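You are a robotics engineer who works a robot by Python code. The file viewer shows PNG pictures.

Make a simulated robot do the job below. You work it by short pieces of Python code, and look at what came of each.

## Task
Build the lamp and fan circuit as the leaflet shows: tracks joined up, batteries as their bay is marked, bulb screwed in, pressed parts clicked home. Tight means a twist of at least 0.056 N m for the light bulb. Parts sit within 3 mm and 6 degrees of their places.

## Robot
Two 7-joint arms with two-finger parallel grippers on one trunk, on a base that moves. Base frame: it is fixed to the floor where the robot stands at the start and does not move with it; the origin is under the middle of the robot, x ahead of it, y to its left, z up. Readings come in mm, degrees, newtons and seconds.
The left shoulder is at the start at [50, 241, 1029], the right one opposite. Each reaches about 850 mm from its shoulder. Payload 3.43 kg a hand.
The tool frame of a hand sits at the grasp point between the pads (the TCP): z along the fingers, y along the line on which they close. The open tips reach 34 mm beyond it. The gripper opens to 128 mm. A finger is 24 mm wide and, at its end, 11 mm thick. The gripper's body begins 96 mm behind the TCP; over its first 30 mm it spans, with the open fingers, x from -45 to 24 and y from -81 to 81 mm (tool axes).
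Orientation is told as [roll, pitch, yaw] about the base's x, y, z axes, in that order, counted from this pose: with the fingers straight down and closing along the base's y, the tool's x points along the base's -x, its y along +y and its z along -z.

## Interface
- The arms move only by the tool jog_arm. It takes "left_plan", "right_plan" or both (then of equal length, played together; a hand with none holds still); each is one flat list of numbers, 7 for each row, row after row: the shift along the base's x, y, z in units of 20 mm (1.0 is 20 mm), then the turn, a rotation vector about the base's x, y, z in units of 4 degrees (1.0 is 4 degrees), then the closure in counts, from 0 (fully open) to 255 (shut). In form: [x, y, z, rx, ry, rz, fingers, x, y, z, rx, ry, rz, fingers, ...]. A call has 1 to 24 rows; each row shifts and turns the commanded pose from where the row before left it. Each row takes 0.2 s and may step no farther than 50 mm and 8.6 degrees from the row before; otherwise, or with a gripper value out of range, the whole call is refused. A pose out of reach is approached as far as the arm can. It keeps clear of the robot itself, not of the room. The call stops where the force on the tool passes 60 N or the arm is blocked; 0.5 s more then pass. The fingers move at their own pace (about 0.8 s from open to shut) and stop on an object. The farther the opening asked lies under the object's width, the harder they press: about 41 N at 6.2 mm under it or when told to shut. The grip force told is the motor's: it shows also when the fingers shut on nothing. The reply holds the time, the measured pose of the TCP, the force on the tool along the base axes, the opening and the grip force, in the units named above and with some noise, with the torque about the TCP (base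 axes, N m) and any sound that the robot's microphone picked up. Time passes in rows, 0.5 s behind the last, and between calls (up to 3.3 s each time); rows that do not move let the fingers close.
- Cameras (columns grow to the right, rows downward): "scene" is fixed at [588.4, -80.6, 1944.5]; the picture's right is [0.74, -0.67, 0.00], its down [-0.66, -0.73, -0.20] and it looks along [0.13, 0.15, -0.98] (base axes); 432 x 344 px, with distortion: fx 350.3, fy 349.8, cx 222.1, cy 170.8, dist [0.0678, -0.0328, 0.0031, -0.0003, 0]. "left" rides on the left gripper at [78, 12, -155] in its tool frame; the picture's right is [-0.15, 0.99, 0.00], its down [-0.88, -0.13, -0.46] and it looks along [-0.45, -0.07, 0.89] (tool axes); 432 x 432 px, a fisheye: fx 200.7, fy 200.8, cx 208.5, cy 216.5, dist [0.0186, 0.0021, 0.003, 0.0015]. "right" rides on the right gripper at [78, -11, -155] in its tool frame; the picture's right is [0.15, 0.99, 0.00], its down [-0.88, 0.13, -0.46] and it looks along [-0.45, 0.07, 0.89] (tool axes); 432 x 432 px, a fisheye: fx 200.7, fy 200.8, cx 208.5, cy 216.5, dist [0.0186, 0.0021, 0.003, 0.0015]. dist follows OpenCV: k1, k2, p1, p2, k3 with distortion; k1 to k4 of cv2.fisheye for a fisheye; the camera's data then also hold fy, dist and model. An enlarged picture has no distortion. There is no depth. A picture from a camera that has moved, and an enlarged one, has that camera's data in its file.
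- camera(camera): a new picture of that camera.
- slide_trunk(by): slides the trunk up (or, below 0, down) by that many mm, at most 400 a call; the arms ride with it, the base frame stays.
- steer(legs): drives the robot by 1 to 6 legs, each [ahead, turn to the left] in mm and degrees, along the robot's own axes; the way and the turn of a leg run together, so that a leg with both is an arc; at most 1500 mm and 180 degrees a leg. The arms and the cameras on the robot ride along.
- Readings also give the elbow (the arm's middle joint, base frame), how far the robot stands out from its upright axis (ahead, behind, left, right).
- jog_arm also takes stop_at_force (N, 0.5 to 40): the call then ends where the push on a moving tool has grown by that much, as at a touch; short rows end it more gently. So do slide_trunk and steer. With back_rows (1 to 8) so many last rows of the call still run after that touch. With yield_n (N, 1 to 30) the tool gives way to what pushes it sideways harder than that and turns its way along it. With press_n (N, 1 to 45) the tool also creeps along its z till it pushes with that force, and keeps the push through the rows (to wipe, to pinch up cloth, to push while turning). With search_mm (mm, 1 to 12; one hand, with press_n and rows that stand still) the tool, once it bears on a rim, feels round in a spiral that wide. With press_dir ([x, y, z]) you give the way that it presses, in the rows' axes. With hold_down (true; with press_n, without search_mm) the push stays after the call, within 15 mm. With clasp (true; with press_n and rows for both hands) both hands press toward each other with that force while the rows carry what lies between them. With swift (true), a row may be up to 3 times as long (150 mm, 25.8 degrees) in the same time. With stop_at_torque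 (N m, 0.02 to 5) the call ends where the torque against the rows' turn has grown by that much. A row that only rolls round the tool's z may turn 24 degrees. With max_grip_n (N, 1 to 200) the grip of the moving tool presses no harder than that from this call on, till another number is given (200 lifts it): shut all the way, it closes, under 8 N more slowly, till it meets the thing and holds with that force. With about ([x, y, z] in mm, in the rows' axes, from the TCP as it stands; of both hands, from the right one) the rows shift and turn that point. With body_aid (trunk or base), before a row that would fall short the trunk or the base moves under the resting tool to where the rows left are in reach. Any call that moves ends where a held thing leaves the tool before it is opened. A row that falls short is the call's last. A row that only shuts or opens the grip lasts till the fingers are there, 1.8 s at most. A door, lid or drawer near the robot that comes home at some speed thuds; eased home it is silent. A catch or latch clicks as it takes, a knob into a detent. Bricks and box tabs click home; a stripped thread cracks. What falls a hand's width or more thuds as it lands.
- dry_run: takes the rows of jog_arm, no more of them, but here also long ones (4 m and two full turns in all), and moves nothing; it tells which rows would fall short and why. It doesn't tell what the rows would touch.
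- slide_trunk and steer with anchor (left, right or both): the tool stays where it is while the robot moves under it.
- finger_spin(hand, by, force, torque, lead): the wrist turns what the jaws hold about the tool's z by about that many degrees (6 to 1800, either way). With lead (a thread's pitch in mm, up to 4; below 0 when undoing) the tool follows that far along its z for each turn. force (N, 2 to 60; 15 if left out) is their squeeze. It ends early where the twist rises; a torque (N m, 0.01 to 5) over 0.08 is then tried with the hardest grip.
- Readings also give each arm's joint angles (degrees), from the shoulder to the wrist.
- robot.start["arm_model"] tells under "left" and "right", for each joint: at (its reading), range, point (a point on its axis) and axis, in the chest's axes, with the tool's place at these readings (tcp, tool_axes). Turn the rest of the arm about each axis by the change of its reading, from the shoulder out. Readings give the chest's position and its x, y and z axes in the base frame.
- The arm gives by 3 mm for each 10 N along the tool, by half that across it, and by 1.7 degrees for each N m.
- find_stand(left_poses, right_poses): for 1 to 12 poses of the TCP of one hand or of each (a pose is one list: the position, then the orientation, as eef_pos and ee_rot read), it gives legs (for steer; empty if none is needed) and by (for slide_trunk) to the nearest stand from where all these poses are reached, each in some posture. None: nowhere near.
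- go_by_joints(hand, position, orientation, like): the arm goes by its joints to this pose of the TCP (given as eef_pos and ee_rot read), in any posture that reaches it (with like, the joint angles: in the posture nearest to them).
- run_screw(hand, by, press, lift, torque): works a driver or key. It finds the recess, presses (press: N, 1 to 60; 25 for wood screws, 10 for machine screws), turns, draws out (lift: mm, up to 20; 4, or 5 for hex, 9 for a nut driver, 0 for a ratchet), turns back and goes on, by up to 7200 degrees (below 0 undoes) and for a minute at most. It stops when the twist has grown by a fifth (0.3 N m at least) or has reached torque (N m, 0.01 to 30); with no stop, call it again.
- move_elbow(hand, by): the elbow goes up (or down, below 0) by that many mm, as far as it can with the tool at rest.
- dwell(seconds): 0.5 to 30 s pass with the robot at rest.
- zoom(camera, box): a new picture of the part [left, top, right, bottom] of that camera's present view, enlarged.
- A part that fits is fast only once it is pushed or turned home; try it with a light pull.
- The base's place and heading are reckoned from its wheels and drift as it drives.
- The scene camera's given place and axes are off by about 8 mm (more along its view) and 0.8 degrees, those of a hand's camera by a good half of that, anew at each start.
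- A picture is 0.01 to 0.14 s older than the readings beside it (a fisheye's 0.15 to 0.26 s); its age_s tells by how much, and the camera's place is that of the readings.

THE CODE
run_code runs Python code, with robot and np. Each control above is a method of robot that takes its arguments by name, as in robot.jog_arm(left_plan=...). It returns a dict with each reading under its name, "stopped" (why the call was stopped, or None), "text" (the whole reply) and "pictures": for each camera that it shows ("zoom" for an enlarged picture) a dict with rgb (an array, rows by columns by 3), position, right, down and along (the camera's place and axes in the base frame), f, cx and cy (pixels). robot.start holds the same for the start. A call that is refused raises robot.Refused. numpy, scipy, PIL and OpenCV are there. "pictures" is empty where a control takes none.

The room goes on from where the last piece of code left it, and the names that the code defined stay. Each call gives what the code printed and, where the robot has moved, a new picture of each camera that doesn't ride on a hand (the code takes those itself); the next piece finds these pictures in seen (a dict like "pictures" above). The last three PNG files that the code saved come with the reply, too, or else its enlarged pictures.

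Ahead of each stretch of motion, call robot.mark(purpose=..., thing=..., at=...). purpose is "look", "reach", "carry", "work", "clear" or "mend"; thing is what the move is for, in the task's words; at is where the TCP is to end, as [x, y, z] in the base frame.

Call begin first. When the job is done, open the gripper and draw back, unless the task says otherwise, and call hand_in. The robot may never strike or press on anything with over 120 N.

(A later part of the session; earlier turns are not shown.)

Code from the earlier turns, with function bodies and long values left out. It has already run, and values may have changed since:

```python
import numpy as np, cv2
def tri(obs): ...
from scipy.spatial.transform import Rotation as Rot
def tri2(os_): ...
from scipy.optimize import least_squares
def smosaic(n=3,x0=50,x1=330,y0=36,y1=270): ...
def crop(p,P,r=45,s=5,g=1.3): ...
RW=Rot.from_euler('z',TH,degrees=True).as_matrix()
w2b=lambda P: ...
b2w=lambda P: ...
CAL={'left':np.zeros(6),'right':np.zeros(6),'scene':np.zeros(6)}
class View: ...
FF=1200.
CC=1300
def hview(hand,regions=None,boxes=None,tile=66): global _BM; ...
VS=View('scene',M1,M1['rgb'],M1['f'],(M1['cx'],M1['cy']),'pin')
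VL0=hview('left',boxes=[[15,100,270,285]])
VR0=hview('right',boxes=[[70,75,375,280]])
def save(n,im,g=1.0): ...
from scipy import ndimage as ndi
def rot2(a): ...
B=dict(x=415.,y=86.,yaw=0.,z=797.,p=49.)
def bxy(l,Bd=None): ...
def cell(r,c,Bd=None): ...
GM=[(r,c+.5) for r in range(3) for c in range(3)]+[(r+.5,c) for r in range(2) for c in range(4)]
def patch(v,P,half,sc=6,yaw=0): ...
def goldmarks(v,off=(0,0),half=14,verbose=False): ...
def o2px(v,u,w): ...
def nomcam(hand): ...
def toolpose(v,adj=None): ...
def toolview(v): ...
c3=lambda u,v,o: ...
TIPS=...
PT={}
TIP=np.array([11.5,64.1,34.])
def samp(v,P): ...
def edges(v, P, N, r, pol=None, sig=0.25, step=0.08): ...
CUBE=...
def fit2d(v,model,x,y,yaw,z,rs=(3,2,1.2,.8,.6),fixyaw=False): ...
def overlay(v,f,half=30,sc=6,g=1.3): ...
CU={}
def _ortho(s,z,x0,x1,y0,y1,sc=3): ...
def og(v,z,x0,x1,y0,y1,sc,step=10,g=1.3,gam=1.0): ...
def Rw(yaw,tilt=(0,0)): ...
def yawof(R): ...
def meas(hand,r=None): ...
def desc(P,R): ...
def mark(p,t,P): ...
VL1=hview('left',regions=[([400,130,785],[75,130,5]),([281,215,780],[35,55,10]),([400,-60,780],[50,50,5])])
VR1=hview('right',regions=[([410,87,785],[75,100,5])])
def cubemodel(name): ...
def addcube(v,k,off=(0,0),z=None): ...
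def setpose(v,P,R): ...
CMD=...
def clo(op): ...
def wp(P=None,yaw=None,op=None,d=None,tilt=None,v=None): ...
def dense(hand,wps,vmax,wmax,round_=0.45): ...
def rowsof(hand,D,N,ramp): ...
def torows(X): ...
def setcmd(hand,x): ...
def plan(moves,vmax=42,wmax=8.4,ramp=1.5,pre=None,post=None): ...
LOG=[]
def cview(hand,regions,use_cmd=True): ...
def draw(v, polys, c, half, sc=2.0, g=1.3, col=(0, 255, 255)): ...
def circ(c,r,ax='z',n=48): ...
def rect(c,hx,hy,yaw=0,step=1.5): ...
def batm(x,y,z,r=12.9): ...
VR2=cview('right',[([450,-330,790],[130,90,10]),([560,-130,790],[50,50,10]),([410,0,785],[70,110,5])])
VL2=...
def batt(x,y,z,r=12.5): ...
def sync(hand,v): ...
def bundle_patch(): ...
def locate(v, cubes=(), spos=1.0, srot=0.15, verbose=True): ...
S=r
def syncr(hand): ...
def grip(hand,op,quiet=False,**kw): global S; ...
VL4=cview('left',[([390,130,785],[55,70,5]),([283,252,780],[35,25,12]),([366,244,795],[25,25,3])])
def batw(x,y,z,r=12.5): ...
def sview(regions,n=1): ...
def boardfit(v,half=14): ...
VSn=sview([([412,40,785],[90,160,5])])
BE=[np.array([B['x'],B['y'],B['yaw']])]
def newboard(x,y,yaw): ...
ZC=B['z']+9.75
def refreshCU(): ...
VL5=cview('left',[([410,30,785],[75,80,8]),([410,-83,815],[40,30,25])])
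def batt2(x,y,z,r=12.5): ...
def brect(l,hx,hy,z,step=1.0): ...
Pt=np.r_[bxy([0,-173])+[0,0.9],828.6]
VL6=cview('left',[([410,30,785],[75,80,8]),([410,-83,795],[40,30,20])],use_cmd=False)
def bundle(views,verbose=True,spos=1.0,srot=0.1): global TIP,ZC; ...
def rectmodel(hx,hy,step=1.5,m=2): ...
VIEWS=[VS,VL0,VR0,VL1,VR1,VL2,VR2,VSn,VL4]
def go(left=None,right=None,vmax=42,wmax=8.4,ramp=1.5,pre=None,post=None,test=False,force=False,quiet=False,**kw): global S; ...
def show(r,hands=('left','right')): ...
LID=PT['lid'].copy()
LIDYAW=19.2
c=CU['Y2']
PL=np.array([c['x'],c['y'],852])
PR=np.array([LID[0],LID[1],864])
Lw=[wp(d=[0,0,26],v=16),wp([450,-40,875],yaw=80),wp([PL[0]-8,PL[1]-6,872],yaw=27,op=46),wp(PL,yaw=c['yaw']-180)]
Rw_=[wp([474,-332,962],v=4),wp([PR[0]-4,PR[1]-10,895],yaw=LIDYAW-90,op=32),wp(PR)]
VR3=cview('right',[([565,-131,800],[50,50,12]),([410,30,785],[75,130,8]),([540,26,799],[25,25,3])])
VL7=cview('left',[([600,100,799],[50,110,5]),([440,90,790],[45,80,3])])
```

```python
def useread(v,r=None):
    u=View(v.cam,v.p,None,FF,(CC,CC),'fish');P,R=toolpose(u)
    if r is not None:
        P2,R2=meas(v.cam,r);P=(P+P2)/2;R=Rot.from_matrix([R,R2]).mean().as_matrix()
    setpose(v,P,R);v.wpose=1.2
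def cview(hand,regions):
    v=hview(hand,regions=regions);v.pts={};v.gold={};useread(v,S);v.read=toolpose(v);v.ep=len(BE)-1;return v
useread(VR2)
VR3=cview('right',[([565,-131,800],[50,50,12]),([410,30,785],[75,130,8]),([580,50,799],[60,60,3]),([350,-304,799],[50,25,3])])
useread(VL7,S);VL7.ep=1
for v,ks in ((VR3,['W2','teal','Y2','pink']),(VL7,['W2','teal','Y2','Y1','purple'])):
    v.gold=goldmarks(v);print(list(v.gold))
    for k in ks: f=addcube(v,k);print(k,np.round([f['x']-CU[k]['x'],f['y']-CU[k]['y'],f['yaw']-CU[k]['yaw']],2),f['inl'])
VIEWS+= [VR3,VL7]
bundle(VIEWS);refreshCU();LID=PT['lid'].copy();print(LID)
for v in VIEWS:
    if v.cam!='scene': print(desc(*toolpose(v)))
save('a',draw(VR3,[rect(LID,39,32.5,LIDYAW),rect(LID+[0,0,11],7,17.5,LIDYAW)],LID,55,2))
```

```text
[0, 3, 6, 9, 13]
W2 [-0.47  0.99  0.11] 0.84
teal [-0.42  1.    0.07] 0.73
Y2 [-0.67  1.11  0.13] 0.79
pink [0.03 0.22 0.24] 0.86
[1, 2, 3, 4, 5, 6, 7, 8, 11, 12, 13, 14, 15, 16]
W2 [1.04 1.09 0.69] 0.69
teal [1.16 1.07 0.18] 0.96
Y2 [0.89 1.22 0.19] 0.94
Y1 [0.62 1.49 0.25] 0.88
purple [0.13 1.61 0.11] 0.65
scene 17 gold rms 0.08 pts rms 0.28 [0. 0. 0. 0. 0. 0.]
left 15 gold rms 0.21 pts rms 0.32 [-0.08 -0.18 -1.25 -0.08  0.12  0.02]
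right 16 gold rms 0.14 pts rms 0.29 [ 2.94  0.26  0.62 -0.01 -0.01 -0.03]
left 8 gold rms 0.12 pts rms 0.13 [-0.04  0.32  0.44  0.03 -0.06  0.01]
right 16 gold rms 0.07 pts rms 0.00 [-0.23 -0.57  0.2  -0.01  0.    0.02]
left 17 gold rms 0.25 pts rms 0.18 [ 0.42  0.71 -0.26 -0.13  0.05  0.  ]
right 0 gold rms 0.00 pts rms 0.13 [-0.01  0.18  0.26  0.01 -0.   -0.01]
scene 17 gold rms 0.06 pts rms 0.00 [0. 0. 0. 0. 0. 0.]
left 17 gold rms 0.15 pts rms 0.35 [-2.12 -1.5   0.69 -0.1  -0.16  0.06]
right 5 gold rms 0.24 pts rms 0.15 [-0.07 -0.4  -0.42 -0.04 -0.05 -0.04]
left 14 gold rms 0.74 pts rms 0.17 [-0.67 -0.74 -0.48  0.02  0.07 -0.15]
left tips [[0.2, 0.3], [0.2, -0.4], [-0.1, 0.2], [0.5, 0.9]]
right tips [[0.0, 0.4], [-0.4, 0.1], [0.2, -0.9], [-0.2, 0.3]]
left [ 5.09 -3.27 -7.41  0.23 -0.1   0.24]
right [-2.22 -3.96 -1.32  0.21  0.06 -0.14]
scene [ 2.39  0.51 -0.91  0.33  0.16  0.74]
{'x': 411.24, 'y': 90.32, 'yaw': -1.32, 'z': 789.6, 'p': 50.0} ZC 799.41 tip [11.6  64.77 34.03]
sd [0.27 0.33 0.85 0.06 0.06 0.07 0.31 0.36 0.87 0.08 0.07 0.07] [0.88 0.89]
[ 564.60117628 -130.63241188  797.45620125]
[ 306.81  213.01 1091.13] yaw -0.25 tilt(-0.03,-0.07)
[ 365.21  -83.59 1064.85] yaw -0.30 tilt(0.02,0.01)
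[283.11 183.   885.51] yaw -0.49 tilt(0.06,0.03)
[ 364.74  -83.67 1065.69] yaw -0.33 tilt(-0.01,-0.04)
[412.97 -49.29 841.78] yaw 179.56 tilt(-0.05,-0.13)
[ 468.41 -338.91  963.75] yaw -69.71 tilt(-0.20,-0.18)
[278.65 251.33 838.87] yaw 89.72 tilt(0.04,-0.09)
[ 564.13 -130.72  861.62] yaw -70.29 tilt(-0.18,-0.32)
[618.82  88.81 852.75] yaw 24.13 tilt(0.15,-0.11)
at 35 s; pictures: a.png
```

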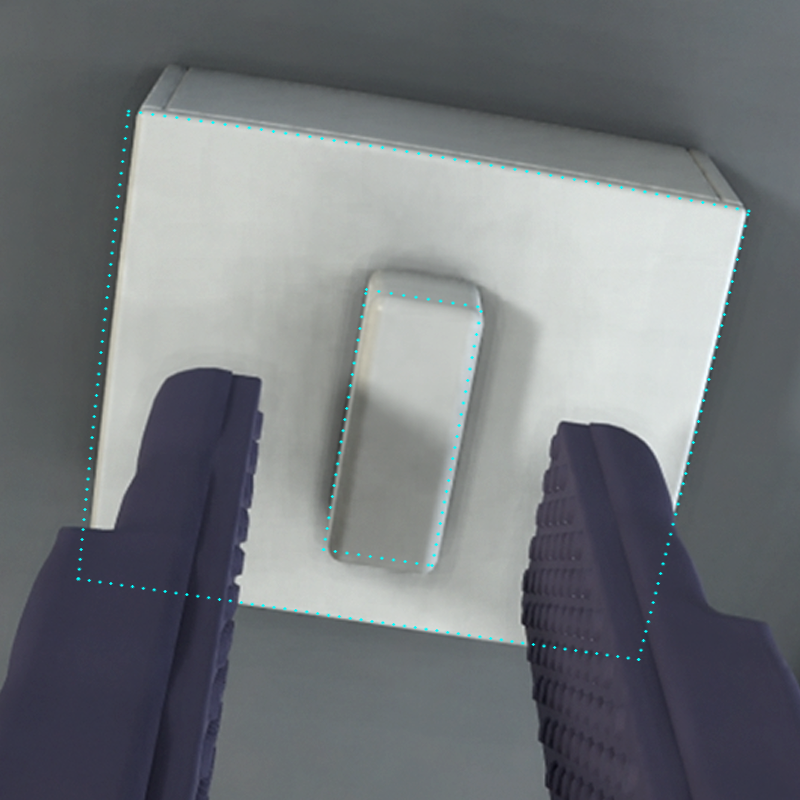

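```python
def sync(hand,v):
    P,R=toolpose(v);c=CMD[hand];c['P']=P.copy();y=yawof(R);c['yaw']=c['yaw']+((y-c['yaw']+180)%360-180);c['tilt']=np.degrees([R[1,2],-R[0,2]])
def checkboard(update=True,half=14):
    v=sview([([B['x'],B['y'],790],[70,95,3])]);x,n,e=boardfit(v,half);print('board',x,n,e,'was',np.round([B['x'],B['y'],B['yaw']],2))
    if update and n>=5 and (np.hypot(x[0]-B['x'],x[1]-B['y'])>0.25 or abs(x[2]-B['yaw'])>0.12): newboard(*x);print('  updated')
    return v
checkboard()
sync('right',VR3);sync('left',VL7)
GD=16.
c=CU['Y2'];PL=np.array([c['x'],c['y'],ZC-GD+34]);PR=np.array([LID[0]+0.3,LID[1],833.8])
mark('reach','battery lid',PR)
go(left=[wp(PL+[0,0,18],yaw=c['yaw']-180,tilt=(0,0)),wp(PL)],right=[wp(PR+[0,0,16],yaw=LIDYAW-90,tilt=(0,0)),wp(PR)],vmax=14,ramp=1,post={'left':[0],'right':[0]})
```

```text
board [411.27  90.31  -1.35] 17 0.04 was [411.24  90.32  -1.32]
t 36.9 stopped: None
  left [620.79  90.29 816.  ] yaw 24.10 tilt(-0.08,0.18) F [-0.3 -0.6  0.3] M [ 0.04 -0.02  0.01] open 33.1 grip 40.7 q [  94.    4.  -96.   39.  -83.   90. -121.]
  right [ 565.49 -129.68  835.6 ] yaw -70.60 tilt(-0.04,0.41) F [ 0.4 -0.1  0.7] M [ 0.02  0.01 -0.01] open 13.1 grip 41.2 q [ 104.   20. -106.   68.  -73.   84.  -64.]
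at 37 s; pictures: scene, 581_zoom.png, 582_zoom.png, 583_zoom.png
```

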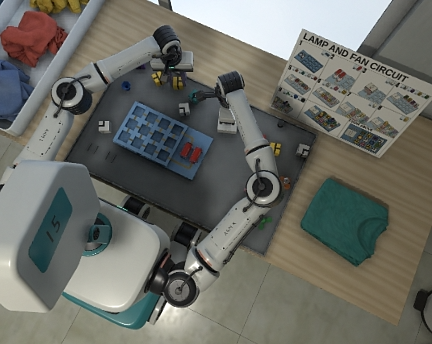

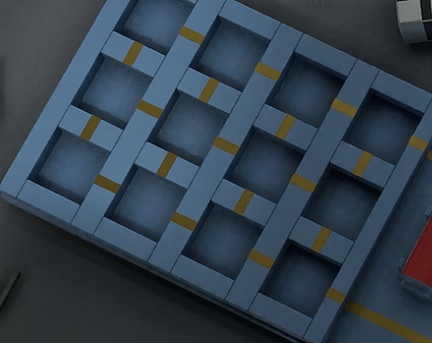

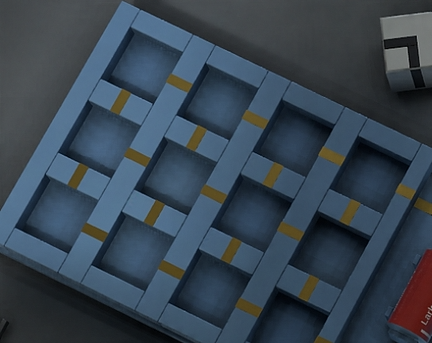

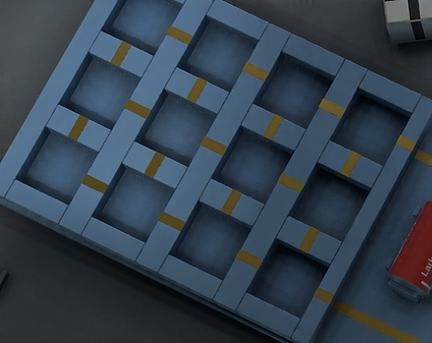

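```python
Ph=np.r_[bxy([0,-155]),876];mark('carry','battery lid',Ph)
go(right=[wp(d=[0,0,22]),wp([540,-122,886],yaw=-62),wp([Ph[0]+6,Ph[1]-3,890],yaw=B['yaw']-2),wp(Ph,yaw=B['yaw'])])
VR4=cview('right',[([410,30,785],[75,130,8]),([408,-65,820],[50,55,25]),([350,-304,799],[50,25,3])]);locate(VR4)
tv=toolview(VR4);zt=833.8-LID[2]
f=fit2d(tv,rectmodel(32.5,39),0,0,0,zt);print({k:f[k] for k in('x','y','yaw','dw','inl')})
save('a',draw(tv,[rect(np.array([f['x'],f['y'],zt]),32.5,39,f['yaw']),rect(np.array([f['x'],f['y'],zt+32]),32.5,39,f['yaw'])],[0,0,45],80,2.4,1.1,(255,0,0)))
```

```text
t 39.5 stopped: None
  right [408.3  -64.13 877.9 ] yaw -1.60 tilt(-0.10,-0.10) F [-0.8  0.3 -0.2] M [-0.04 -0.02 -0.01] open 13.1 grip 40.9 q [ 110.   24.  -97.  104.  -72.   87. -101.]
locate: gold 17 rms 0.41 [408.99 -65.62 878.72] yaw -1.76 tilt(-0.02,0.10) | adj [ 0.3  -2.37  0.94  0.15 -0.05 -0.18]
{'x': np.float64(0.24014231034393857), 'y': np.float64(-0.2005224211102006), 'yaw': np.float64(0.007441627729861173), 'dw': array([-1.01,  0.06]), 'inl': 0.79}
at 40 s; pictures: scene, a.png
```

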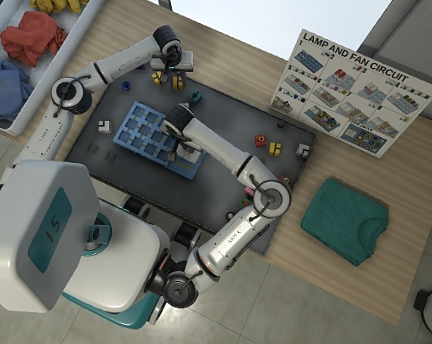

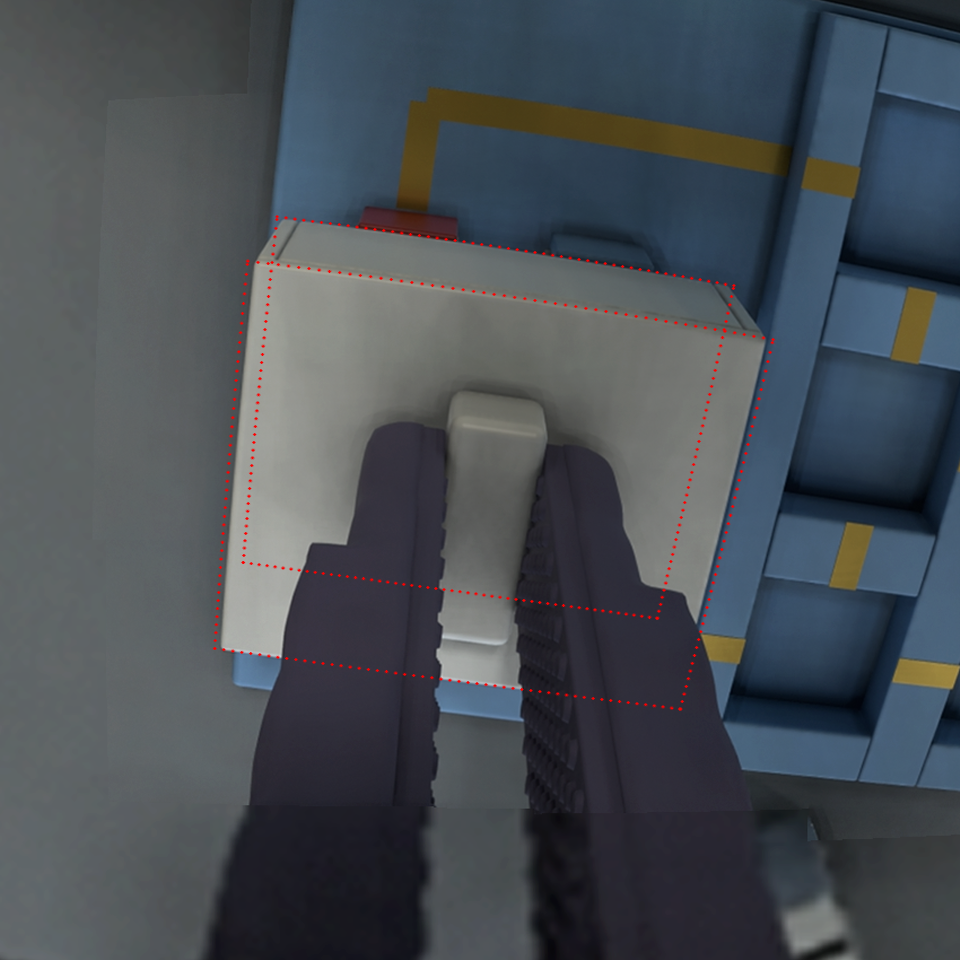

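```python
for k in ['pink','green']: f_=addcube(VR4,k);print(k,np.round([f_['x']-CU[k]['x'],f_['y']-CU[k]['y']],2),f_['inl'])
VL7.gold={i:u for i,u in VL7.gold.items() if np.linalg.norm(VL7.proj(np.r_[cell(*GM[i]),B['z']])-u)<1.0}
VIEWS+=[VR4];bundle(VIEWS);refreshCU()
tv=toolview(VR4);f=fit2d(tv,rectmodel(32.5,38),0,0,0,zt);print({k:f[k] for k in('x','y','yaw','dw','inl')})
P,R=toolpose(VR4);print(desc(P,R),'lid bottom centre',P+R@[f['x'],f['y'],zt+32],'target',bxy([0,-155]))
```

```text
pink [0.01 0.04] 0.82
green [ 0.16 -0.07] 0.79
scene 17 gold rms 0.08 pts rms 0.28 [0. 0. 0. 0. 0. 0.]
left 15 gold rms 0.21 pts rms 0.32 [-0.17 -0.08 -1.27 -0.07  0.13  0.02]
right 16 gold rms 0.15 pts rms 0.31 [ 2.97  0.5   0.46 -0.06 -0.   -0.01]
left 8 gold rms 0.13 pts rms 0.13 [-0.09  0.42  0.42  0.03 -0.05  0.01]
right 16 gold rms 0.07 pts rms 0.00 [-0.2  -0.43 -0.08 -0.04  0.01  0.04]
left 17 gold rms 0.25 pts rms 0.17 [ 0.35  0.89 -0.32 -0.12  0.04  0.  ]
right 0 gold rms 0.00 pts rms 0.13 [-0.08  0.32  0.11  0.02  0.01  0.01]
scene 17 gold rms 0.06 pts rms 0.00 [0. 0. 0. 0. 0. 0.]
left 17 gold rms 0.15 pts rms 0.32 [-2.21 -1.31  0.65 -0.11 -0.16  0.07]
right 5 gold rms 0.24 pts rms 0.14 [ 0.04 -0.19 -0.5  -0.05 -0.01 -0.02]
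left 13 gold rms 0.29 pts rms 0.16 [-0.8  -0.57 -0.52  0.03  0.05 -0.16]
right 17 gold rms 0.16 pts rms 0.11 [ 0.35 -1.95  0.82  0.09 -0.05 -0.16]
left tips [[0.1, 0.3], [0.1, -0.4], [-0.1, 0.3], [0.6, 1.0]]
right tips [[0.2, 0.6], [-0.2, 0.3], [0.2, -1.1], [-0.1, -0.0]]
left [ 5.05 -3.3  -7.44  0.22 -0.09  0.23]
right [-2.44 -4.03 -1.43  0.18  0.11 -0.1 ]
scene [ 2.5   0.84 -0.66  0.35  0.14  0.73]
{'x': 411.19, 'y': 90.52, 'yaw': -1.31, 'z': 789.57, 'p': 50.0} ZC 799.40 tip [11.61 64.79 34.03]
sd [0.27 0.33 0.84 0.06 0.06 0.06 0.28 0.33 0.85 0.06 0.07 0.07] [0.86 0.87]
{'x': np.float64(0.22915224088384592), 'y': np.float64(-0.23214675846844413), 'yaw': np.float64(0.03386488929562074), 'dw': array([-0.01,  0.07]), 'inl': 0.78}
[409.01 -65.33 878.57] yaw -1.73 tilt(-0.02,0.03) lid bottom centre [408.74955905 -65.51774758 810.22557809] target [407.65974019 -64.44171674]
at 40 s; pictures: none, as the robot has not moved
```

```python
sync('right',VR4);ZP=B['z']-12
Pt=np.r_[bxy([0,-155])+[0.26,0.19],846.];mark('carry','battery lid',Pt)
r=go(right=[wp([Pt[0],Pt[1],873],yaw=B['yaw']),wp(Pt-[0,0,2.5])],vmax=5,ramp=0.5,stop_at_force=8)
```

```text
t 41.8 stopped: stopped in row 8 (right hand): the force on the tool changed by as much as was asked; the commanded pose now lies on the row's line, as far along as the tool got
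  right [407.72 -65.29 846.9 ] yaw -1.10 tilt(-0.30,0.01) F [ 1.1 -2.3  0.2] M [0.05 0.16 0.05] open 13.1 grip 41.0 q [ 106.   24.  -99.  105.  -76.   84. -100.]
   heard : snap
at 42 s; pictures: scene
```

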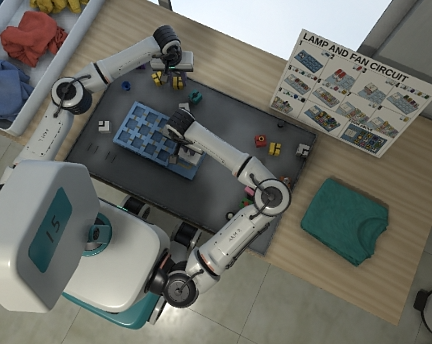

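```python
def rows(hand,ds,op=None,**kw):
    global S
    c=CMD[hand];op=c['op'] if op is None else op;pl_=[]
    for d in ds: pl_+=[*(RW@np.array(d,float)/20),0,0,0,clo(op)]
    r=robot.jog_arm(**{hand+'_plan':[float(x) for x in pl_]},**kw);S=r;LOG.append(r['text']);c['op']=op
    c['P']=c['P']+np.sum(ds,0)
    if r['stopped']: c['P'][2]=meas(hand,r)[0][2]
    show(r,[hand]);return r
mark('work','battery lid',Pt+[0,0,2])
r=rows('right',[[0,0,1],[0,0,1],[0,0,0],[0,0,0]])
```

```text
t 42.7 stopped: None
  right [407.33 -64.92 847.  ] yaw -1.10 tilt(-0.30,0.01) F [ 0.5 -1.3 -5.2] M [-0.02  0.09 -0.02] open 13.1 grip 40.6 q [ 107.   24.  -99.  105.  -76.   84. -100.]
at 43 s; pictures: scene
```

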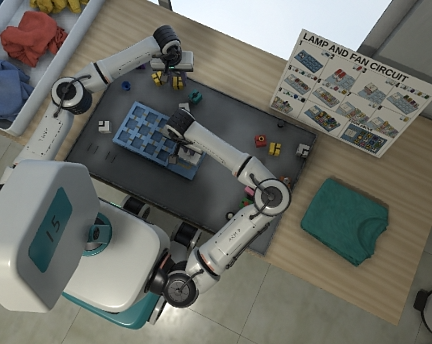

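```python
HELD={}
def near(P,excl=(),R=190,n=4):
    ks=[k for k in CU if k not in excl and not CU[k].get('moved') and np.hypot(CU[k]['x']-P[0],CU[k]['y']-P[1])<R]
    return sorted(ks,key=lambda k:np.hypot(CU[k]['x']-P[0],CU[k]['y']-P[1]))[:n]
def vis_cubes(v,ks):
    out=[]
    for k in ks:
        u=v.proj([CU[k]['x'],CU[k]['y'],CU[k].get('z',ZC)])
        if np.linalg.norm(u-CC)>1130: continue
        f=addcube(v,k,z=CU[k].get('z',ZC));v.pts.pop(k+'c')
        if f['inl']>.62 and np.hypot(f['x']-CU[k]['x'],f['y']-CU[k]['y'])<3.5 and abs(f['yaw']-CU[k]['yaw'])<1.5 and np.abs(f['dw']).max()<.6: out.append(k)
    return out
def locate(v,cubes=(),spos=1.0,srot=0.12,verbose=True,gold=True):
    G=np.array([np.r_[cell(r,c),B['z']] for r,c in GM]);v.adj=np.zeros(6)
    for it in range(2):
        v.gold=goldmarks(v) if gold else {}
        if it: v.gold={i:u for i,u in v.gold.items() if np.linalg.norm(v.proj(G[i])-u)<2.0}
        for k in cubes: addcube(v,k,z=CU[k].get('z',ZC))
        def f(a):
            res=[a/([spos]*3+[srot]*3)]
            if v.gold: ids=list(v.gold);res.append((v.proj(G[ids],None,a)-np.array([v.gold[i] for i in ids])).ravel()/0.4)
            for k in cubes: res.append((v.proj([CU[k]['x'],CU[k]['y'],CU[k].get('z',ZC)],None,a)-v.pts[k+'c'][0])/(v.pts[k+'c'][1]*1.5))
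            return np.concatenate(res)
        s=least_squares(f,v.adj,loss='soft_l1',f_scale=2);v.adj=s.x
    if verbose: print('locate: gold',len(v.gold),list(cubes),'rms %.2f'%np.sqrt((s.fun[6:]**2).mean() if len(s.fun)>6 else 0),desc(*toolpose(v)),'| adj',v.adj.round(2))
    return toolpose(v)
def creg(k): return ([CU[k]['x'],CU[k]['y'],CU[k].get('z',ZC)],[25,25,3])
def atgrasp(hand,k):
    c=CU[k];ks=near([c['x'],c['y']],[k]);v=cview(hand,[creg(j) for j in ks+[k]]+[([B['x'],B['y'],790],[60,85,2])])
    P,R=locate(v,vis_cubes(v,ks));f=fit2d(v,cubemodel(k),c['x'],c['y'],c['yaw'],ZC)
    HELD[hand]=dict(k=k,p=R.T@(np.array([f['x'],f['y'],ZC])-P),dyaw=f['yaw']-yawof(R));c['moved']=True
    print('in hand',HELD[hand],f['inl'],f['dw']);return v
VL8=atgrasp('left','Y2')
PL=np.r_[cell(0,1),848];c=CU['green'];PR=np.array([c['x'],c['y'],853])
sync('left',VL8)
Lw=[wp(d=[0,0,22],v=14),wp([590,88,864],yaw=30),wp([PL[0]+8,PL[1],864],yaw=87),wp(PL,yaw=90+B['yaw'])]
Rw_=[wp(d=[0,0,22],v=20),wp([395,-110,885],op=46),wp([PR[0]+3,PR[1]+8,875],yaw=c['yaw']-90),wp(PR),wp(d=[0,0,0.01],v=0.005)]
go(left=Lw,right=Rw_,pre={'right':26},test=True)
mark('carry','yellow T cube',PL)
r=go(left=Lw,right=Rw_,pre={'right':26})
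```

```text
locate: gold 11 ['Y1', 'teal', 'W2', 'purple'] rms 0.90 [620.11  89.51 816.01] yaw 24.18 tilt(-0.07,0.28) | adj [-1.64 -1.03 -0.03  0.09  0.02  0.  ]
in hand {'k': 'Y2', 'p': array([ 0.04787441, -0.10040498, 16.60192408]), 'dyaw': np.float64(180.04946430158736)} 0.88 [-0.31  0.07  0.12]
13 rows: every row is in reach
t 46.6 stopped: None
  left [360.24  66.15 848.9 ] yaw 89.00 tilt(-0.30,0.21) F [ 0.  -0.8 -0.1] M [0.01 0.01 0.03] open 33.1 grip 41.2 q [105.  27. -95. 116. -77.  86.  -3.]
  right [ 323.89 -304.47  854.9 ] yaw -4.30 tilt(-0.30,0.02) F [0.2 0.1 0.4] M [ 0.01 -0.    0.02] open 45.7 grip 0.1 q [ 109.   76.  -98.  131.  -79.   95. -120.]
at 47 s; pictures: scene, 624_zoom.png, 625_zoom.png, 626_zoom.png
```

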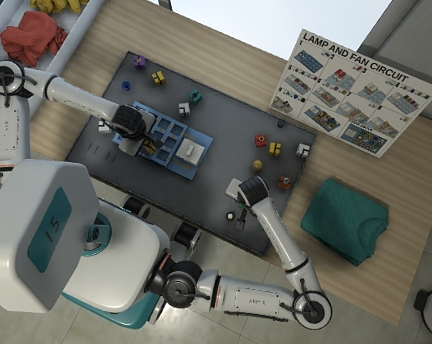

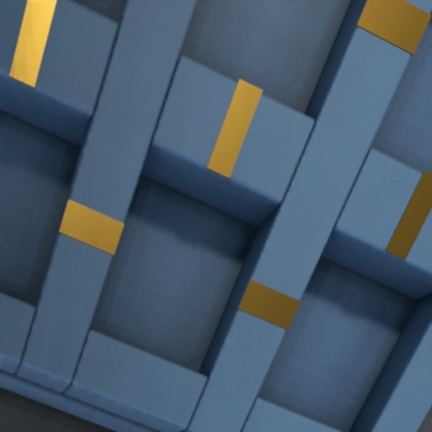

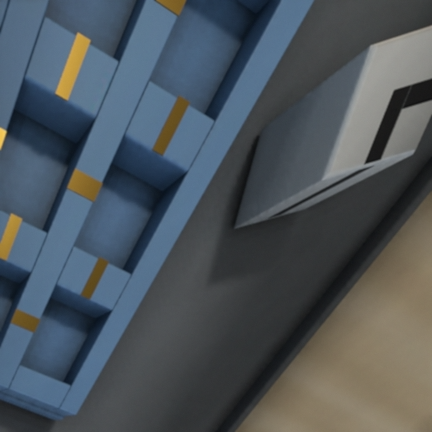

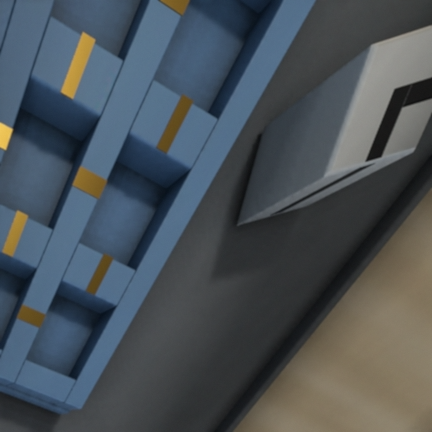

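```python
TARGET={'green':(0,0,90),'Y2':(0,1,270),'purple':(0,2,270),'W1':(0,3,270),'red':(1,0,0),'W3':(1,1,180),'teal':(1,2,0),'orange':(1,3,0),'Y3':(2,0,90),'pink':(2,1,90),'Y1':(2,2,90),'W2':(2,3,180)}
HC=33.8
def wrap(a,m=360): return (a+m/2)%m-m/2
def athover(hand,pic='a'):
    H=HELD[hand];k=H['k'];r_,c_,ty=TARGET[k];tc=cell(r_,c_);Pc=CMD[hand]['P']
    v=cview(hand,[([B['x'],B['y'],790],[65,90,3]),([Pc[0],Pc[1],Pc[2]-30],[30,30,18])]);P,R=locate(v,spos=1.5,srot=0.15)
    tv=toolview(v);kind=CUBE[k][0];y0=(90 if kind=='L' else 0)-H['dyaw']
    f=fit2d(tv,cubemodel(k),H['p'][0],H['p'][1],y0,H['p'][2],rs=(2,1.2,.8,.6))
    dy=(90 if kind=='L' else 0)-f['yaw'];bot=P+R@[f['x'],f['y'],H['p'][2]+HC];cy=yawof(R)+dy
    eyaw=wrap(ty+B['yaw']-cy,180 if kind=='I' else 360);err=tc-bot[:2]
    print('in hand now',np.round([f['x'],f['y'],dy-H['dyaw']],2),f['inl'],f['dw'],'| bottom',bot.round(2),'err',err.round(2),'yaw err %.2f'%eyaw)
    H.update(err=err,eyaw=eyaw,drop=bot[2]-(B['z']-12),v=v,inl=f['inl'])
    top=P+R@[f['x'],f['y'],H['p'][2]]
    save(pic,draw(v,[rect(np.r_[tc,B['z']],17.6,17.6,B['yaw']),rect(top,16.8,16.8,cy),rect(bot,17,17,cy,3)]+[[np.r_[cell(*GM[i]),B['z']] for i in v.gold]],np.r_[tc,805],65,1.8))
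    return H
H=athover('left')
```

```text
locate: gold 10 [] rms 0.59 [359.39  66.13 849.8 ] yaw 88.57 tilt(-0.18,0.30) | adj [-1.13 -0.58  0.99 -0.04 -0.07 -0.46]
in hand now [ 0.02 -0.11 -0.06] 0.81 [-0.21  0.06  0.2 ] | bottom [359.34  66.37 799.4 ] err [1.29 0.29] yaw err 0.14
at 47 s; pictures: a.png
```

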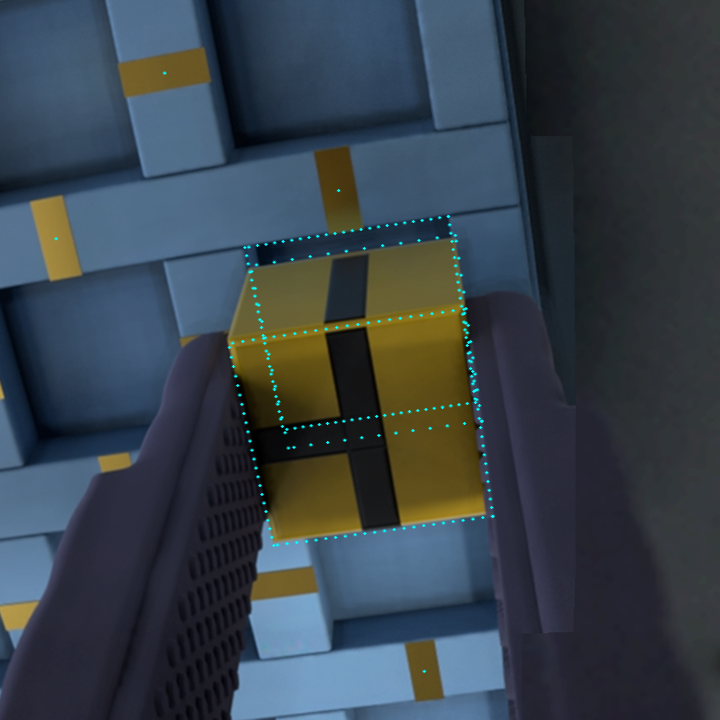

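```python
def insert(hand,name,over=2.0,guard=8):
    H=HELD[hand];sync(hand,H['v']);c=CMD[hand];P0=c['P'].copy();z0=meas(hand)[0][2]
    Pt=P0+[*H['err'],-H['drop']];mark('carry',name,Pt)
    r=go(**{hand:[wp([Pt[0],Pt[1],P0[2]-min(4,H['drop']-15)],yaw=c['yaw']+H['eyaw']),wp(Pt-[0,0,over])]},vmax=5,ramp=0.5,stop_at_force=guard)
    z1=meas(hand)[0][2];print('dropped %.1f of %.1f'%(z0-z1,H['drop']));H['Pt']=Pt
    return z0-z1>H['drop']-3.5
ok=insert('left','yellow T cube')
v=cview('left',[([B['x'],B['y'],790],[65,90,3]),([*cell(0,1),800],[30,30,18])]);P,R=locate(v,spos=1.5,srot=.15)
H=HELD['left'];print('top',P+R@H['p'],cell(0,1))
save('a',draw(v,[rect(np.r_[cell(0,1),B['z']],17.6,17.6,B['yaw'])],np.r_[cell(0,1),800],55,1.6))
```

```text
t 48.6 stopped: stopped in row 6 (left hand): the force on the tool changed by as much as was asked; the commanded pose now lies on the row's line, as far along as the tool got
  left [360.91  65.66 829.2 ] yaw 88.90 tilt(-0.30,0.21) F [ 0.2 -0.1 -0.1] M [-0.01 -0.01  0.  ] open 33.1 grip 41.0 q [103.  27. -97. 116. -80.  84.  -3.]
dropped 19.7 of 21.8
locate: gold 10 [] rms 1.51 [361.1   65.77 828.35] yaw 88.92 tilt(-0.18,0.39) | adj [-0.54 -1.12 -0.53  0.1  -0.04  0.03]
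top [361.14369694  65.83340314 811.74933443] [360.63392054  66.66347876]
at 49 s; pictures: scene, a.png
```

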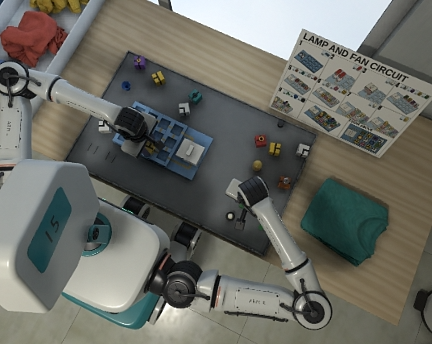

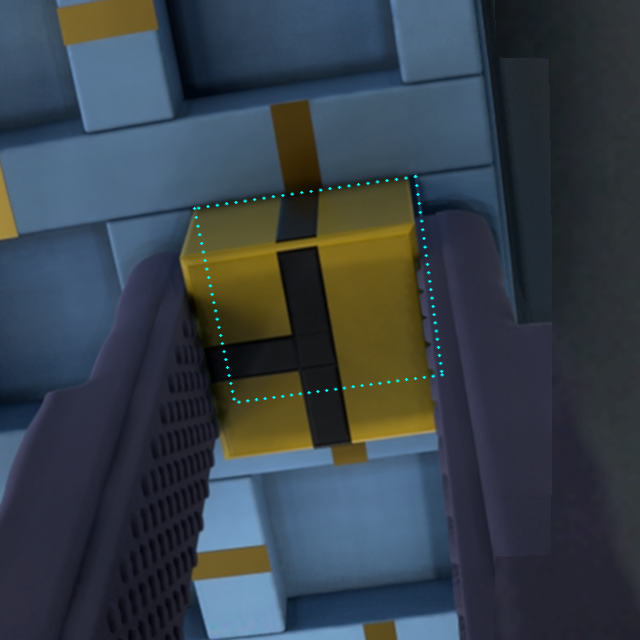

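```python
goldmarks(v,verbose=True);print();goldmarks(H['v'],verbose=True);print();goldmarks(VR4,verbose=True);print()
mark('work','yellow T cube',H['Pt'])
r=rows('left',[[0,0,-3],[0,0,-3],[0,0,-3],[0,0,0],[0,0,0]])
save('a',np.zeros((8,8,3)))
```

```text
2 14.9 5.8 | 3 15.0 6.0 | 6 15.0 6.1 | 7 15.0 6.1 | 8 14.2 5.9 | 9 14.9 5.9 | 11 14.3 5.9 | 12 14.9 5.9 | 13 15.0 6.0 | 14 15.0 6.1 | 
0 14.8 5.9 | 2 14.9 5.8 | 3 15.0 6.0 | 6 15.0 6.1 | 7 15.0 6.1 | 8 14.8 6.0 | 9 15.0 5.9 | 11 13.0 5.8 | 12 14.9 5.9 | 13 15.0 6.0 | 14 15.0 6.1 | 
0 14.9 5.9 | 1 14.8 5.9 | 2 15.0 5.8 | 3 15.0 6.0 | 4 15.0 6.0 | 5 14.9 5.9 | 6 15.0 6.1 | 7 14.9 6.0 | 8 14.9 6.0 | 9 14.9 6.0 | 10 15.0 6.0 | 11 15.0 5.9 | 12 14.9 5.9 | 13 14.9 6.0 | 14 15.0 6.1 | 15 15.1 6.0 | 16 15.0 6.0 | 
t 49.7 stopped: None
  left [361.    65.62 829.  ] yaw 88.70 tilt(-0.30,0.11) F [-3.6  2.5 21.8] M [ 0.02  0.22 -0.07] open 33.1 grip 41.4 q [102.  27. -97. 116. -80.  84.  -4.]
at 50 s; pictures: scene, a.png
```

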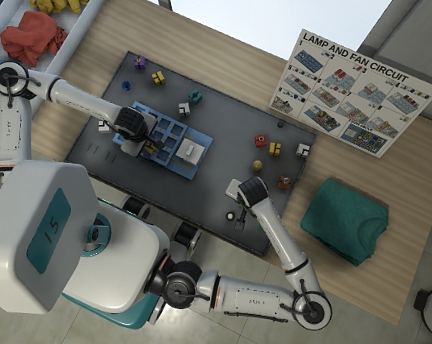

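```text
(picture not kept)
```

```python
r=rows('left',[[0,0,4],[0,0,4],[0,0,2.7],[0,0,0],[0,0,0]])
```

```text
t 50.8 stopped: None
  left [362.84  67.47 828.9 ] yaw 88.80 tilt(-0.39,0.41) F [-2.1  0.2 -0.8] M [-0.01  0.09 -0.05] open 33.1 grip 41.4 q [103.  27. -97. 116. -80.  85.  -4.]
at 51 s; pictures: scene
```

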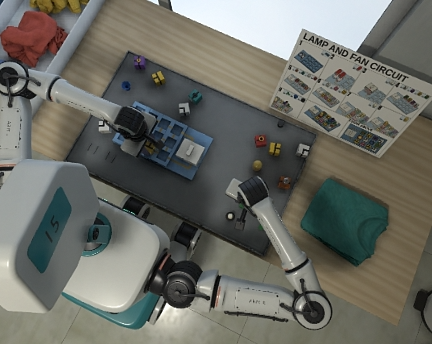

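```python
def goldmarks(v,off=(0,0),half=14,verbose=False):
    out={}
    for i,(r,c) in enumerate(GM):
        P=np.r_[cell(r,c)+off,B['z']];im,xy=patch(v,P,half,yaw=B['yaw'])
        g=cv2.GaussianBlur((im[...,0]-im[...,2])/(im.sum(-1)+10),(0,0),1.0);gg=cv2.GaussianBlur((im[...,0]-im[...,2]),(0,0),1.0)
        lab,n=ndi.label(g>0.08);best=None
        for k in range(1,n+1):
            m=lab==k;A=m.sum()/36
            if not 45<A<125 or m[0].any() or m[-1].any() or m[:,0].any() or m[:,-1].any(): continue
            er=ndi.binary_erosion(m,iterations=5)
            if not er.any(): continue
            ring=ndi.binary_dilation(m,iterations=8)&~ndi.binary_dilation(m,iterations=5)
            m2=(gg>(np.median(gg[er])+np.median(gg[ring]))/2)&ndi.binary_dilation(m,iterations=4)
            q=xy[m2];sd=((q-q.mean(0))@rot2(B['yaw'])).std(0)*np.sqrt(12);L,Wd=(sd[1],sd[0]) if i<9 else (sd[0],sd[1])
            if verbose: print(i,round(L,1),round(Wd,1),end=' | ')
            if 14.55<L<15.35 and 5.4<Wd<6.3 and abs(m2.sum()/36/(L*Wd)-1)<0.05: best=q.mean(0)
        if best is not None: out[i]=v.proj(np.r_[best,B['z']])
    return out
def atpick(hand,k,pic='a'):
    c=CU[k];ks=near([c['x'],c['y']],[k],n=3);v=cview(hand,[creg(j) for j in ks+[k]])
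    P,R=locate(v,vis_cubes(v,ks)+[k],gold=False);f=fit2d(v,cubemodel(k),c['x'],c['y'],c['yaw'],ZC)
    print(k,'seen at',np.round([f['x']-c['x'],f['y']-c['y'],f['yaw']-c['yaw']],2),f['inl']);sync(hand,v);c['seen']=f
    if pic: save(pic,overlay(v,f,40,4))
    return f
def downto(hand,k):
    f=CU[k]['seen'];P=np.array([f['x'],f['y'],ZC-GD+34]);y=CMD[hand]['yaw'];y+=wrap(f['yaw']-y,90)
    return [wp(P+[0,0,20],yaw=y,v=12),wp(P,v=12)],P
def placed(hand):
    k=HELD[hand]['k'];r_,c_,ty=TARGET[k];CU[k].update(x=cell(r_,c_)[0],y=cell(r_,c_)[1],yaw=ty+B['yaw'],z=B['z']+22,moved=True,done=True)
f=atpick('right','green');placed('left')
c=CU['purple'];PL=np.array([c['x'],c['y'],868])
Lw=[wp(d=[0,0,26],v=14),wp([400,100,885],yaw=92,op=46),wp([PL[0]-12,PL[1]-6,880],yaw=c['yaw']+88),wp(PL,yaw=c['yaw']+90)]
Rw_,PR=downto('right','green')
go(left=Lw,right=Rw_,pre={'left':40},post={'right':[0]},test=True)
mark('reach','green switch cube',PR)
r=go(left=Lw,right=Rw_,pre={'left':40},post={'right':[0]})
checkboard()
v=atgrasp('right','green');sync('right',v)
f=atpick('left','purple','b')
```

```text
locate: gold 0 ['pink', 'green'] rms 0.23 [ 323.38 -303.91  854.3 ] yaw -4.30 tilt(-0.28,0.07) | adj [-0.65 -0.21  0.03 -0.01  0.02 -0.01]
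green seen at [ 0.06 -0.01  0.03] 0.73
14 rows: every row is in reach
t 55.6 stopped: None
  left [630.3  247.87 866.3 ] yaw 117.70 tilt(0.22,0.23) F [ 1.6 -0.2 -0.1] M [-0.01 -0.02 -0.03] open 44.8 grip 0.1 q [100.  22. -98.  43. -81.  94. -41.]
  right [ 326.49 -306.84  817.  ] yaw -4.20 tilt(-0.31,-0.08) F [-0.  -0.1  0. ] M [-0.04 -0.01 -0.02] open 32.5 grip 41.2 q [ 104.   77. -100.  132.  -85.   91. -121.]
board [410.92  91.11  -1.41] 10 0.04 was [411.19  90.52  -1.31]
  updated
locate: gold 0 ['pink'] rms 0.09 [ 325.94 -305.67  816.85] yaw -4.21 tilt(-0.28,-0.00) | adj [-0.29  0.79 -0.18  0.03  0.02  0.03]
in hand {'k': 'green', 'p': array([-0.17139883,  0.11164471, 17.44783318]), 'dyaw': np.float64(89.98590075213417)} 0.73 [-0.44  0.17  0.54]
locate: gold 0 ['Y1', 'purple'] rms 0.29 [630.6  249.34 867.32] yaw 117.71 tilt(0.14,0.27) | adj [-0.77 -0.25  0.33 -0.02  0.05 -0.04]
purple seen at [-0.06  0.01 -0.06] 0.91
at 56 s; pictures: scene, a.png, b.png
```

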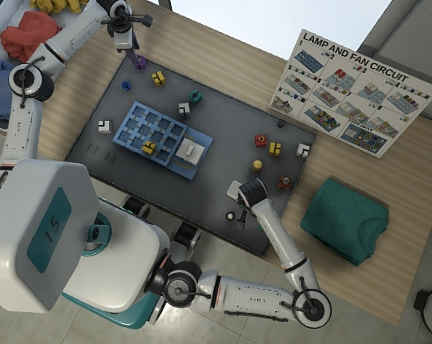

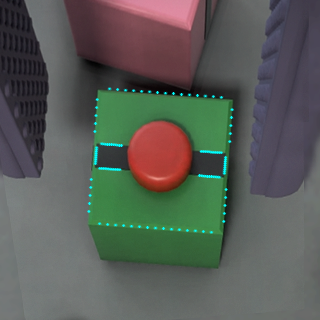

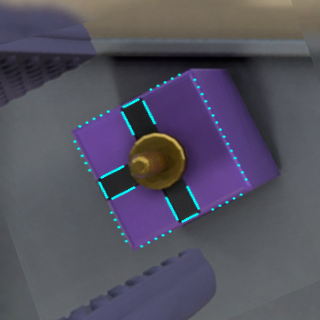

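```python
def carryto(hand,zc=875,via=(),hov=8.):
    H=HELD[hand];k=H['k'];r_,c_,ty=TARGET[k];c=CMD[hand];P0=c['P'];tc=cell(r_,c_)
    y=H.get('yaw_to');y0=c['yaw']
    if y is None: y=y0+wrap(ty+B['yaw']-(y0+H['dyaw']),180 if CUBE[k][0]=='I' else 360)
    Ph=np.r_[tc,B['z']+hov+HC+H['p'][2]];Ph[:2]-=(Rw(y)@H['p'])[:2]
    first=np.array(via[0] if via else tc)-P0[:2];u=first/np.linalg.norm(first);last=tc-np.array(via[-1] if via else P0[:2]);u2=last/np.linalg.norm(last)
    pts=[P0[:2]+u*10]+[np.array(q,float) for q in via]+[Ph[:2]-u2*4];L=np.r_[0,np.cumsum([np.linalg.norm(a-b) for a,b in zip(pts[1:],pts[:-1])])];L/=L[-1]
    W=[wp(d=[0,0,max(30,zc-P0[2]-22)],v=22)]+[wp([*q,zc],yaw=y0+(y-y0)*(0.04+0.95*l)) for q,l in zip(pts,L)]+[wp(Ph,yaw=y,v=16)]
    return W,Ph
Rw_,PR=carryto('right',zc=876);Lw,PL=downto('left','purple')
go(left=Lw,right=Rw_,post={'left':[0]},test=True)
mark('carry','green switch cube',PR)
r=go(left=Lw,right=Rw_,post={'left':[0]})
v=atgrasp('left','purple');sync('left',v)
H=athover('right')
```

```text
14 rows: every row is in reach
t 59.5 stopped: None
  left [631.42 249.03 816.3 ] yaw 117.20 tilt(0.13,0.18) F [-0.5  0.2  0.5] M [-0.01 -0.04 -0.01] open 32.6 grip 40.6 q [ 95.  23. -98.  45. -82.  89. -41.]
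  right [358.4   14.49 849.4 ] yaw -1.60 tilt(-0.09,0.20) F [-0.4  0.3  0.3] M [-0.04  0.02 -0.02] open 32.5 grip 40.9 q [106.  11. -96. 104. -75.  84. -87.]
locate: gold 9 ['Y1'] rms 0.71 [631.49 248.99 817.1 ] yaw 117.15 tilt(0.14,0.16) | adj [-0.24 -1.04  0.94 -0.09 -0.03 -0.07]
in hand {'k': 'purple', 'p': array([-0.05106537, -0.19686782, 17.6959849 ]), 'dyaw': np.float64(-89.85874289357355)} 0.85 [-0.61  0.06  0.2 ]
locate: gold 9 [] rms 0.55 [357.75  15.53 849.89] yaw -1.57 tilt(-0.12,0.03) | adj [-0.24  0.56  0.1  -0.14 -0.01 -0.01]
in hand now [-0.16 -0.09  0.03] 0.86 [-0.81  0.2   0.41] | bottom [357.81  15.46 798.64] err [1.28 1.9 ] yaw err 0.14
at 60 s; pictures: scene, a.png
```

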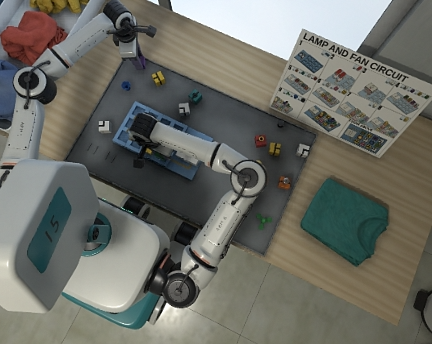

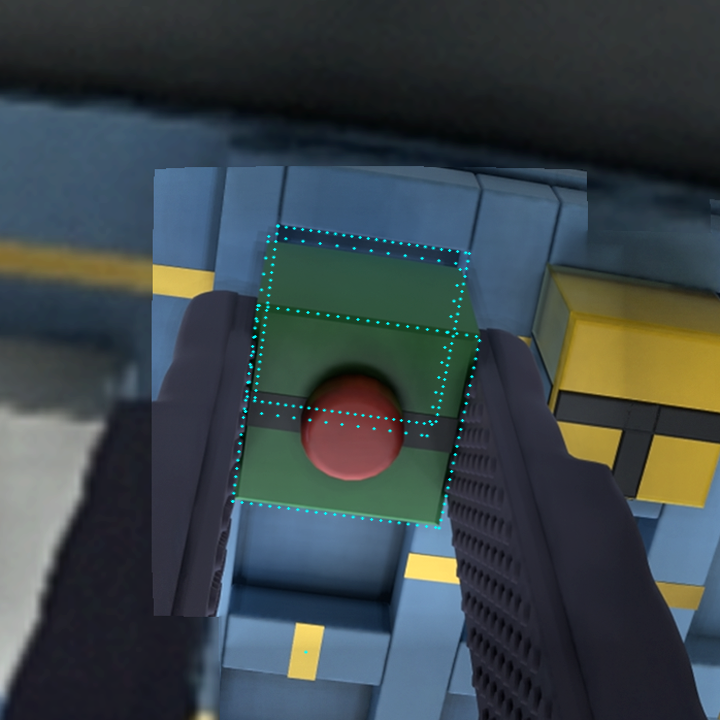

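```python
def afterins(hand,pic='a'):
    H=HELD[hand];r_,c_,ty=TARGET[H['k']];tc=cell(r_,c_)
    v=cview(hand,[([B['x'],B['y'],790],[65,90,3]),([*tc,805],[40,40,18])]);P,R=locate(v,spos=1.5,srot=.15)
    top=P+R@H['p'];print('top',top.round(2),'off',(top[:2]-tc).round(2),'height over seat %.2f'%(top[2]-B['z']-22));H['v2']=v
    if pic: save(pic,draw(v,[rect(np.r_[tc,B['z']],17.6,17.6,B['yaw'])],np.r_[tc,800],55,1.2))
    return v
ok=insert('right','green switch cube');v=afterins('right')
```

```text
t 61.5 stopped: stopped in row 6 (right hand): the force on the tool changed by as much as was asked; the commanded pose now lies on the row's line, as far along as the tool got
  right [359.08  17.99 829.2 ] yaw -1.40 tilt(-0.20,-0.10) F [-0.4 -0.5  0.9] M [-0.01  0.    0.03] open 32.5 grip 41.0 q [104.  10. -98. 104. -77.  82. -87.]
dropped 20.2 of 21.1
locate: gold 9 [] rms 0.47 [359.32  18.14 829.49] yaw -1.44 tilt(-0.24,-0.18) | adj [ 0.07 -0.33  0.1  -0.09  0.04 -0.05]
top [359.42  18.2  812.04] off [0.33 0.83] height over seat 0.47
at 61 s; pictures: scene, a.png
```

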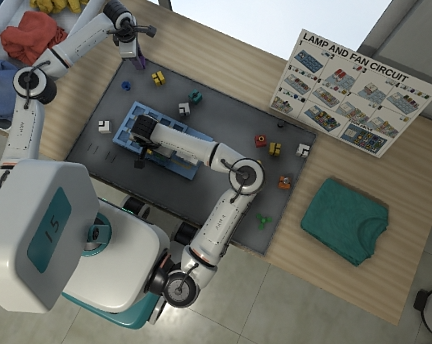

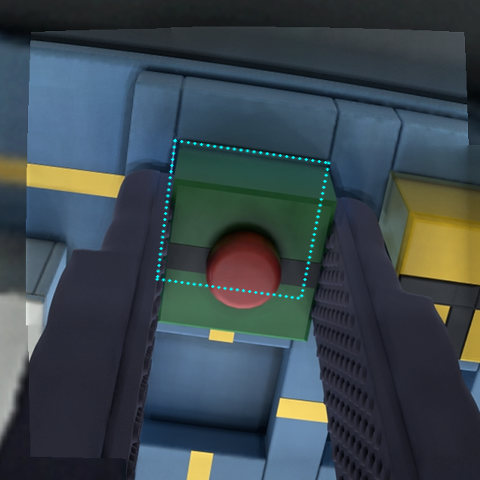

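```python
def leave(hand,k,yaw,zc=885,hov=None,op=46,via=(),lift=28):
    c=CU[k];P0=CMD[hand]['P'];y0=CMD[hand]['yaw'];Ph=np.array([c['x'],c['y'],hov or ZC+34+22])
    first=np.array(via[0] if via else Ph[:2])-P0[:2];u=first/np.linalg.norm(first);last=Ph[:2]-np.array(via[-1] if via else P0[:2]);u2=last/np.linalg.norm(last)
    pts=[P0[:2]+u*12]+[np.array(q,float) for q in via]+[Ph[:2]-u2*6];L=np.r_[0,np.cumsum([np.linalg.norm(a-b) for a,b in zip(pts[1:],pts[:-1])])];L/=L[-1]
    return [wp(d=[0,0,lift],v=16)]+[wp([*q,zc],yaw=y0+(yaw-y0)*(0.04+0.95*l),op=op) for q,l in zip(pts,L)]+[wp(Ph,yaw=yaw,v=16)],Ph
GAIN=0.75
def insert(hand,name,over=2.0,guard=8):
    H=HELD[hand];sync(hand,H['v']);c=CMD[hand];P0=c['P'].copy();z0=meas(hand)[0][2]
    Pt=P0+[*(H['err']*GAIN),-H['drop']];mark('carry',name,Pt)
    r=go(**{hand:[wp([Pt[0],Pt[1],P0[2]-min(4,H['drop']-15)],yaw=c['yaw']+H['eyaw']),wp(Pt-[0,0,over])]},vmax=5,ramp=0.5,stop_at_force=guard)
    z1=meas(hand)[0][2];print('dropped %.1f of %.1f'%(z0-z1,H['drop']));H['Pt']=Pt
    return z0-z1>H['drop']-3.5
sync('right',v);placed('right')
Rw_,PR=leave('right','red',CU['red']['yaw']-90,hov=864);Lw,PL=carryto('left',zc=872)
go(left=Lw,right=Rw_,pre={'right':38},test=True)
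mark('carry','purple cube',PL)
r=go(left=Lw,right=Rw_,pre={'right':38})
H=athover('left')
```

```text
20 rows: every row is in reach
t 66.5 stopped: None
  left [362.05 118.26 848.3 ] yaw -1.40 tilt(0.20,-0.00) F [-0.4 -0.8 -0.7] M [-0.    0.02 -0.03] open 32.6 grip 40.7 q [100.  38. -91. 121. -80.  91. -98.]
  right [ 548.74 -264.07  862.4 ] yaw -56.20 tilt(-0.14,0.03) F [-0.4  0.2 -1.1] M [ 0.04  0.   -0.02] open 45.7 grip 0.1 q [ 105.   39. -103.   77.  -78.   90.  -88.]
locate: gold 3 [] rms 0.25 [360.47 117.98 849.36] yaw -1.44 tilt(0.18,0.03) | adj [-1.58  0.21  0.55  0.03  0.06 -0.07]
in hand now [-0.07 -0.19 -0.07] 0.74 [-0.2   0.15  0.27] | bottom [360.71 117.81 797.87] err [ 0.84 -0.48] yaw err -0.04
at 67 s; pictures: scene, a.png
```

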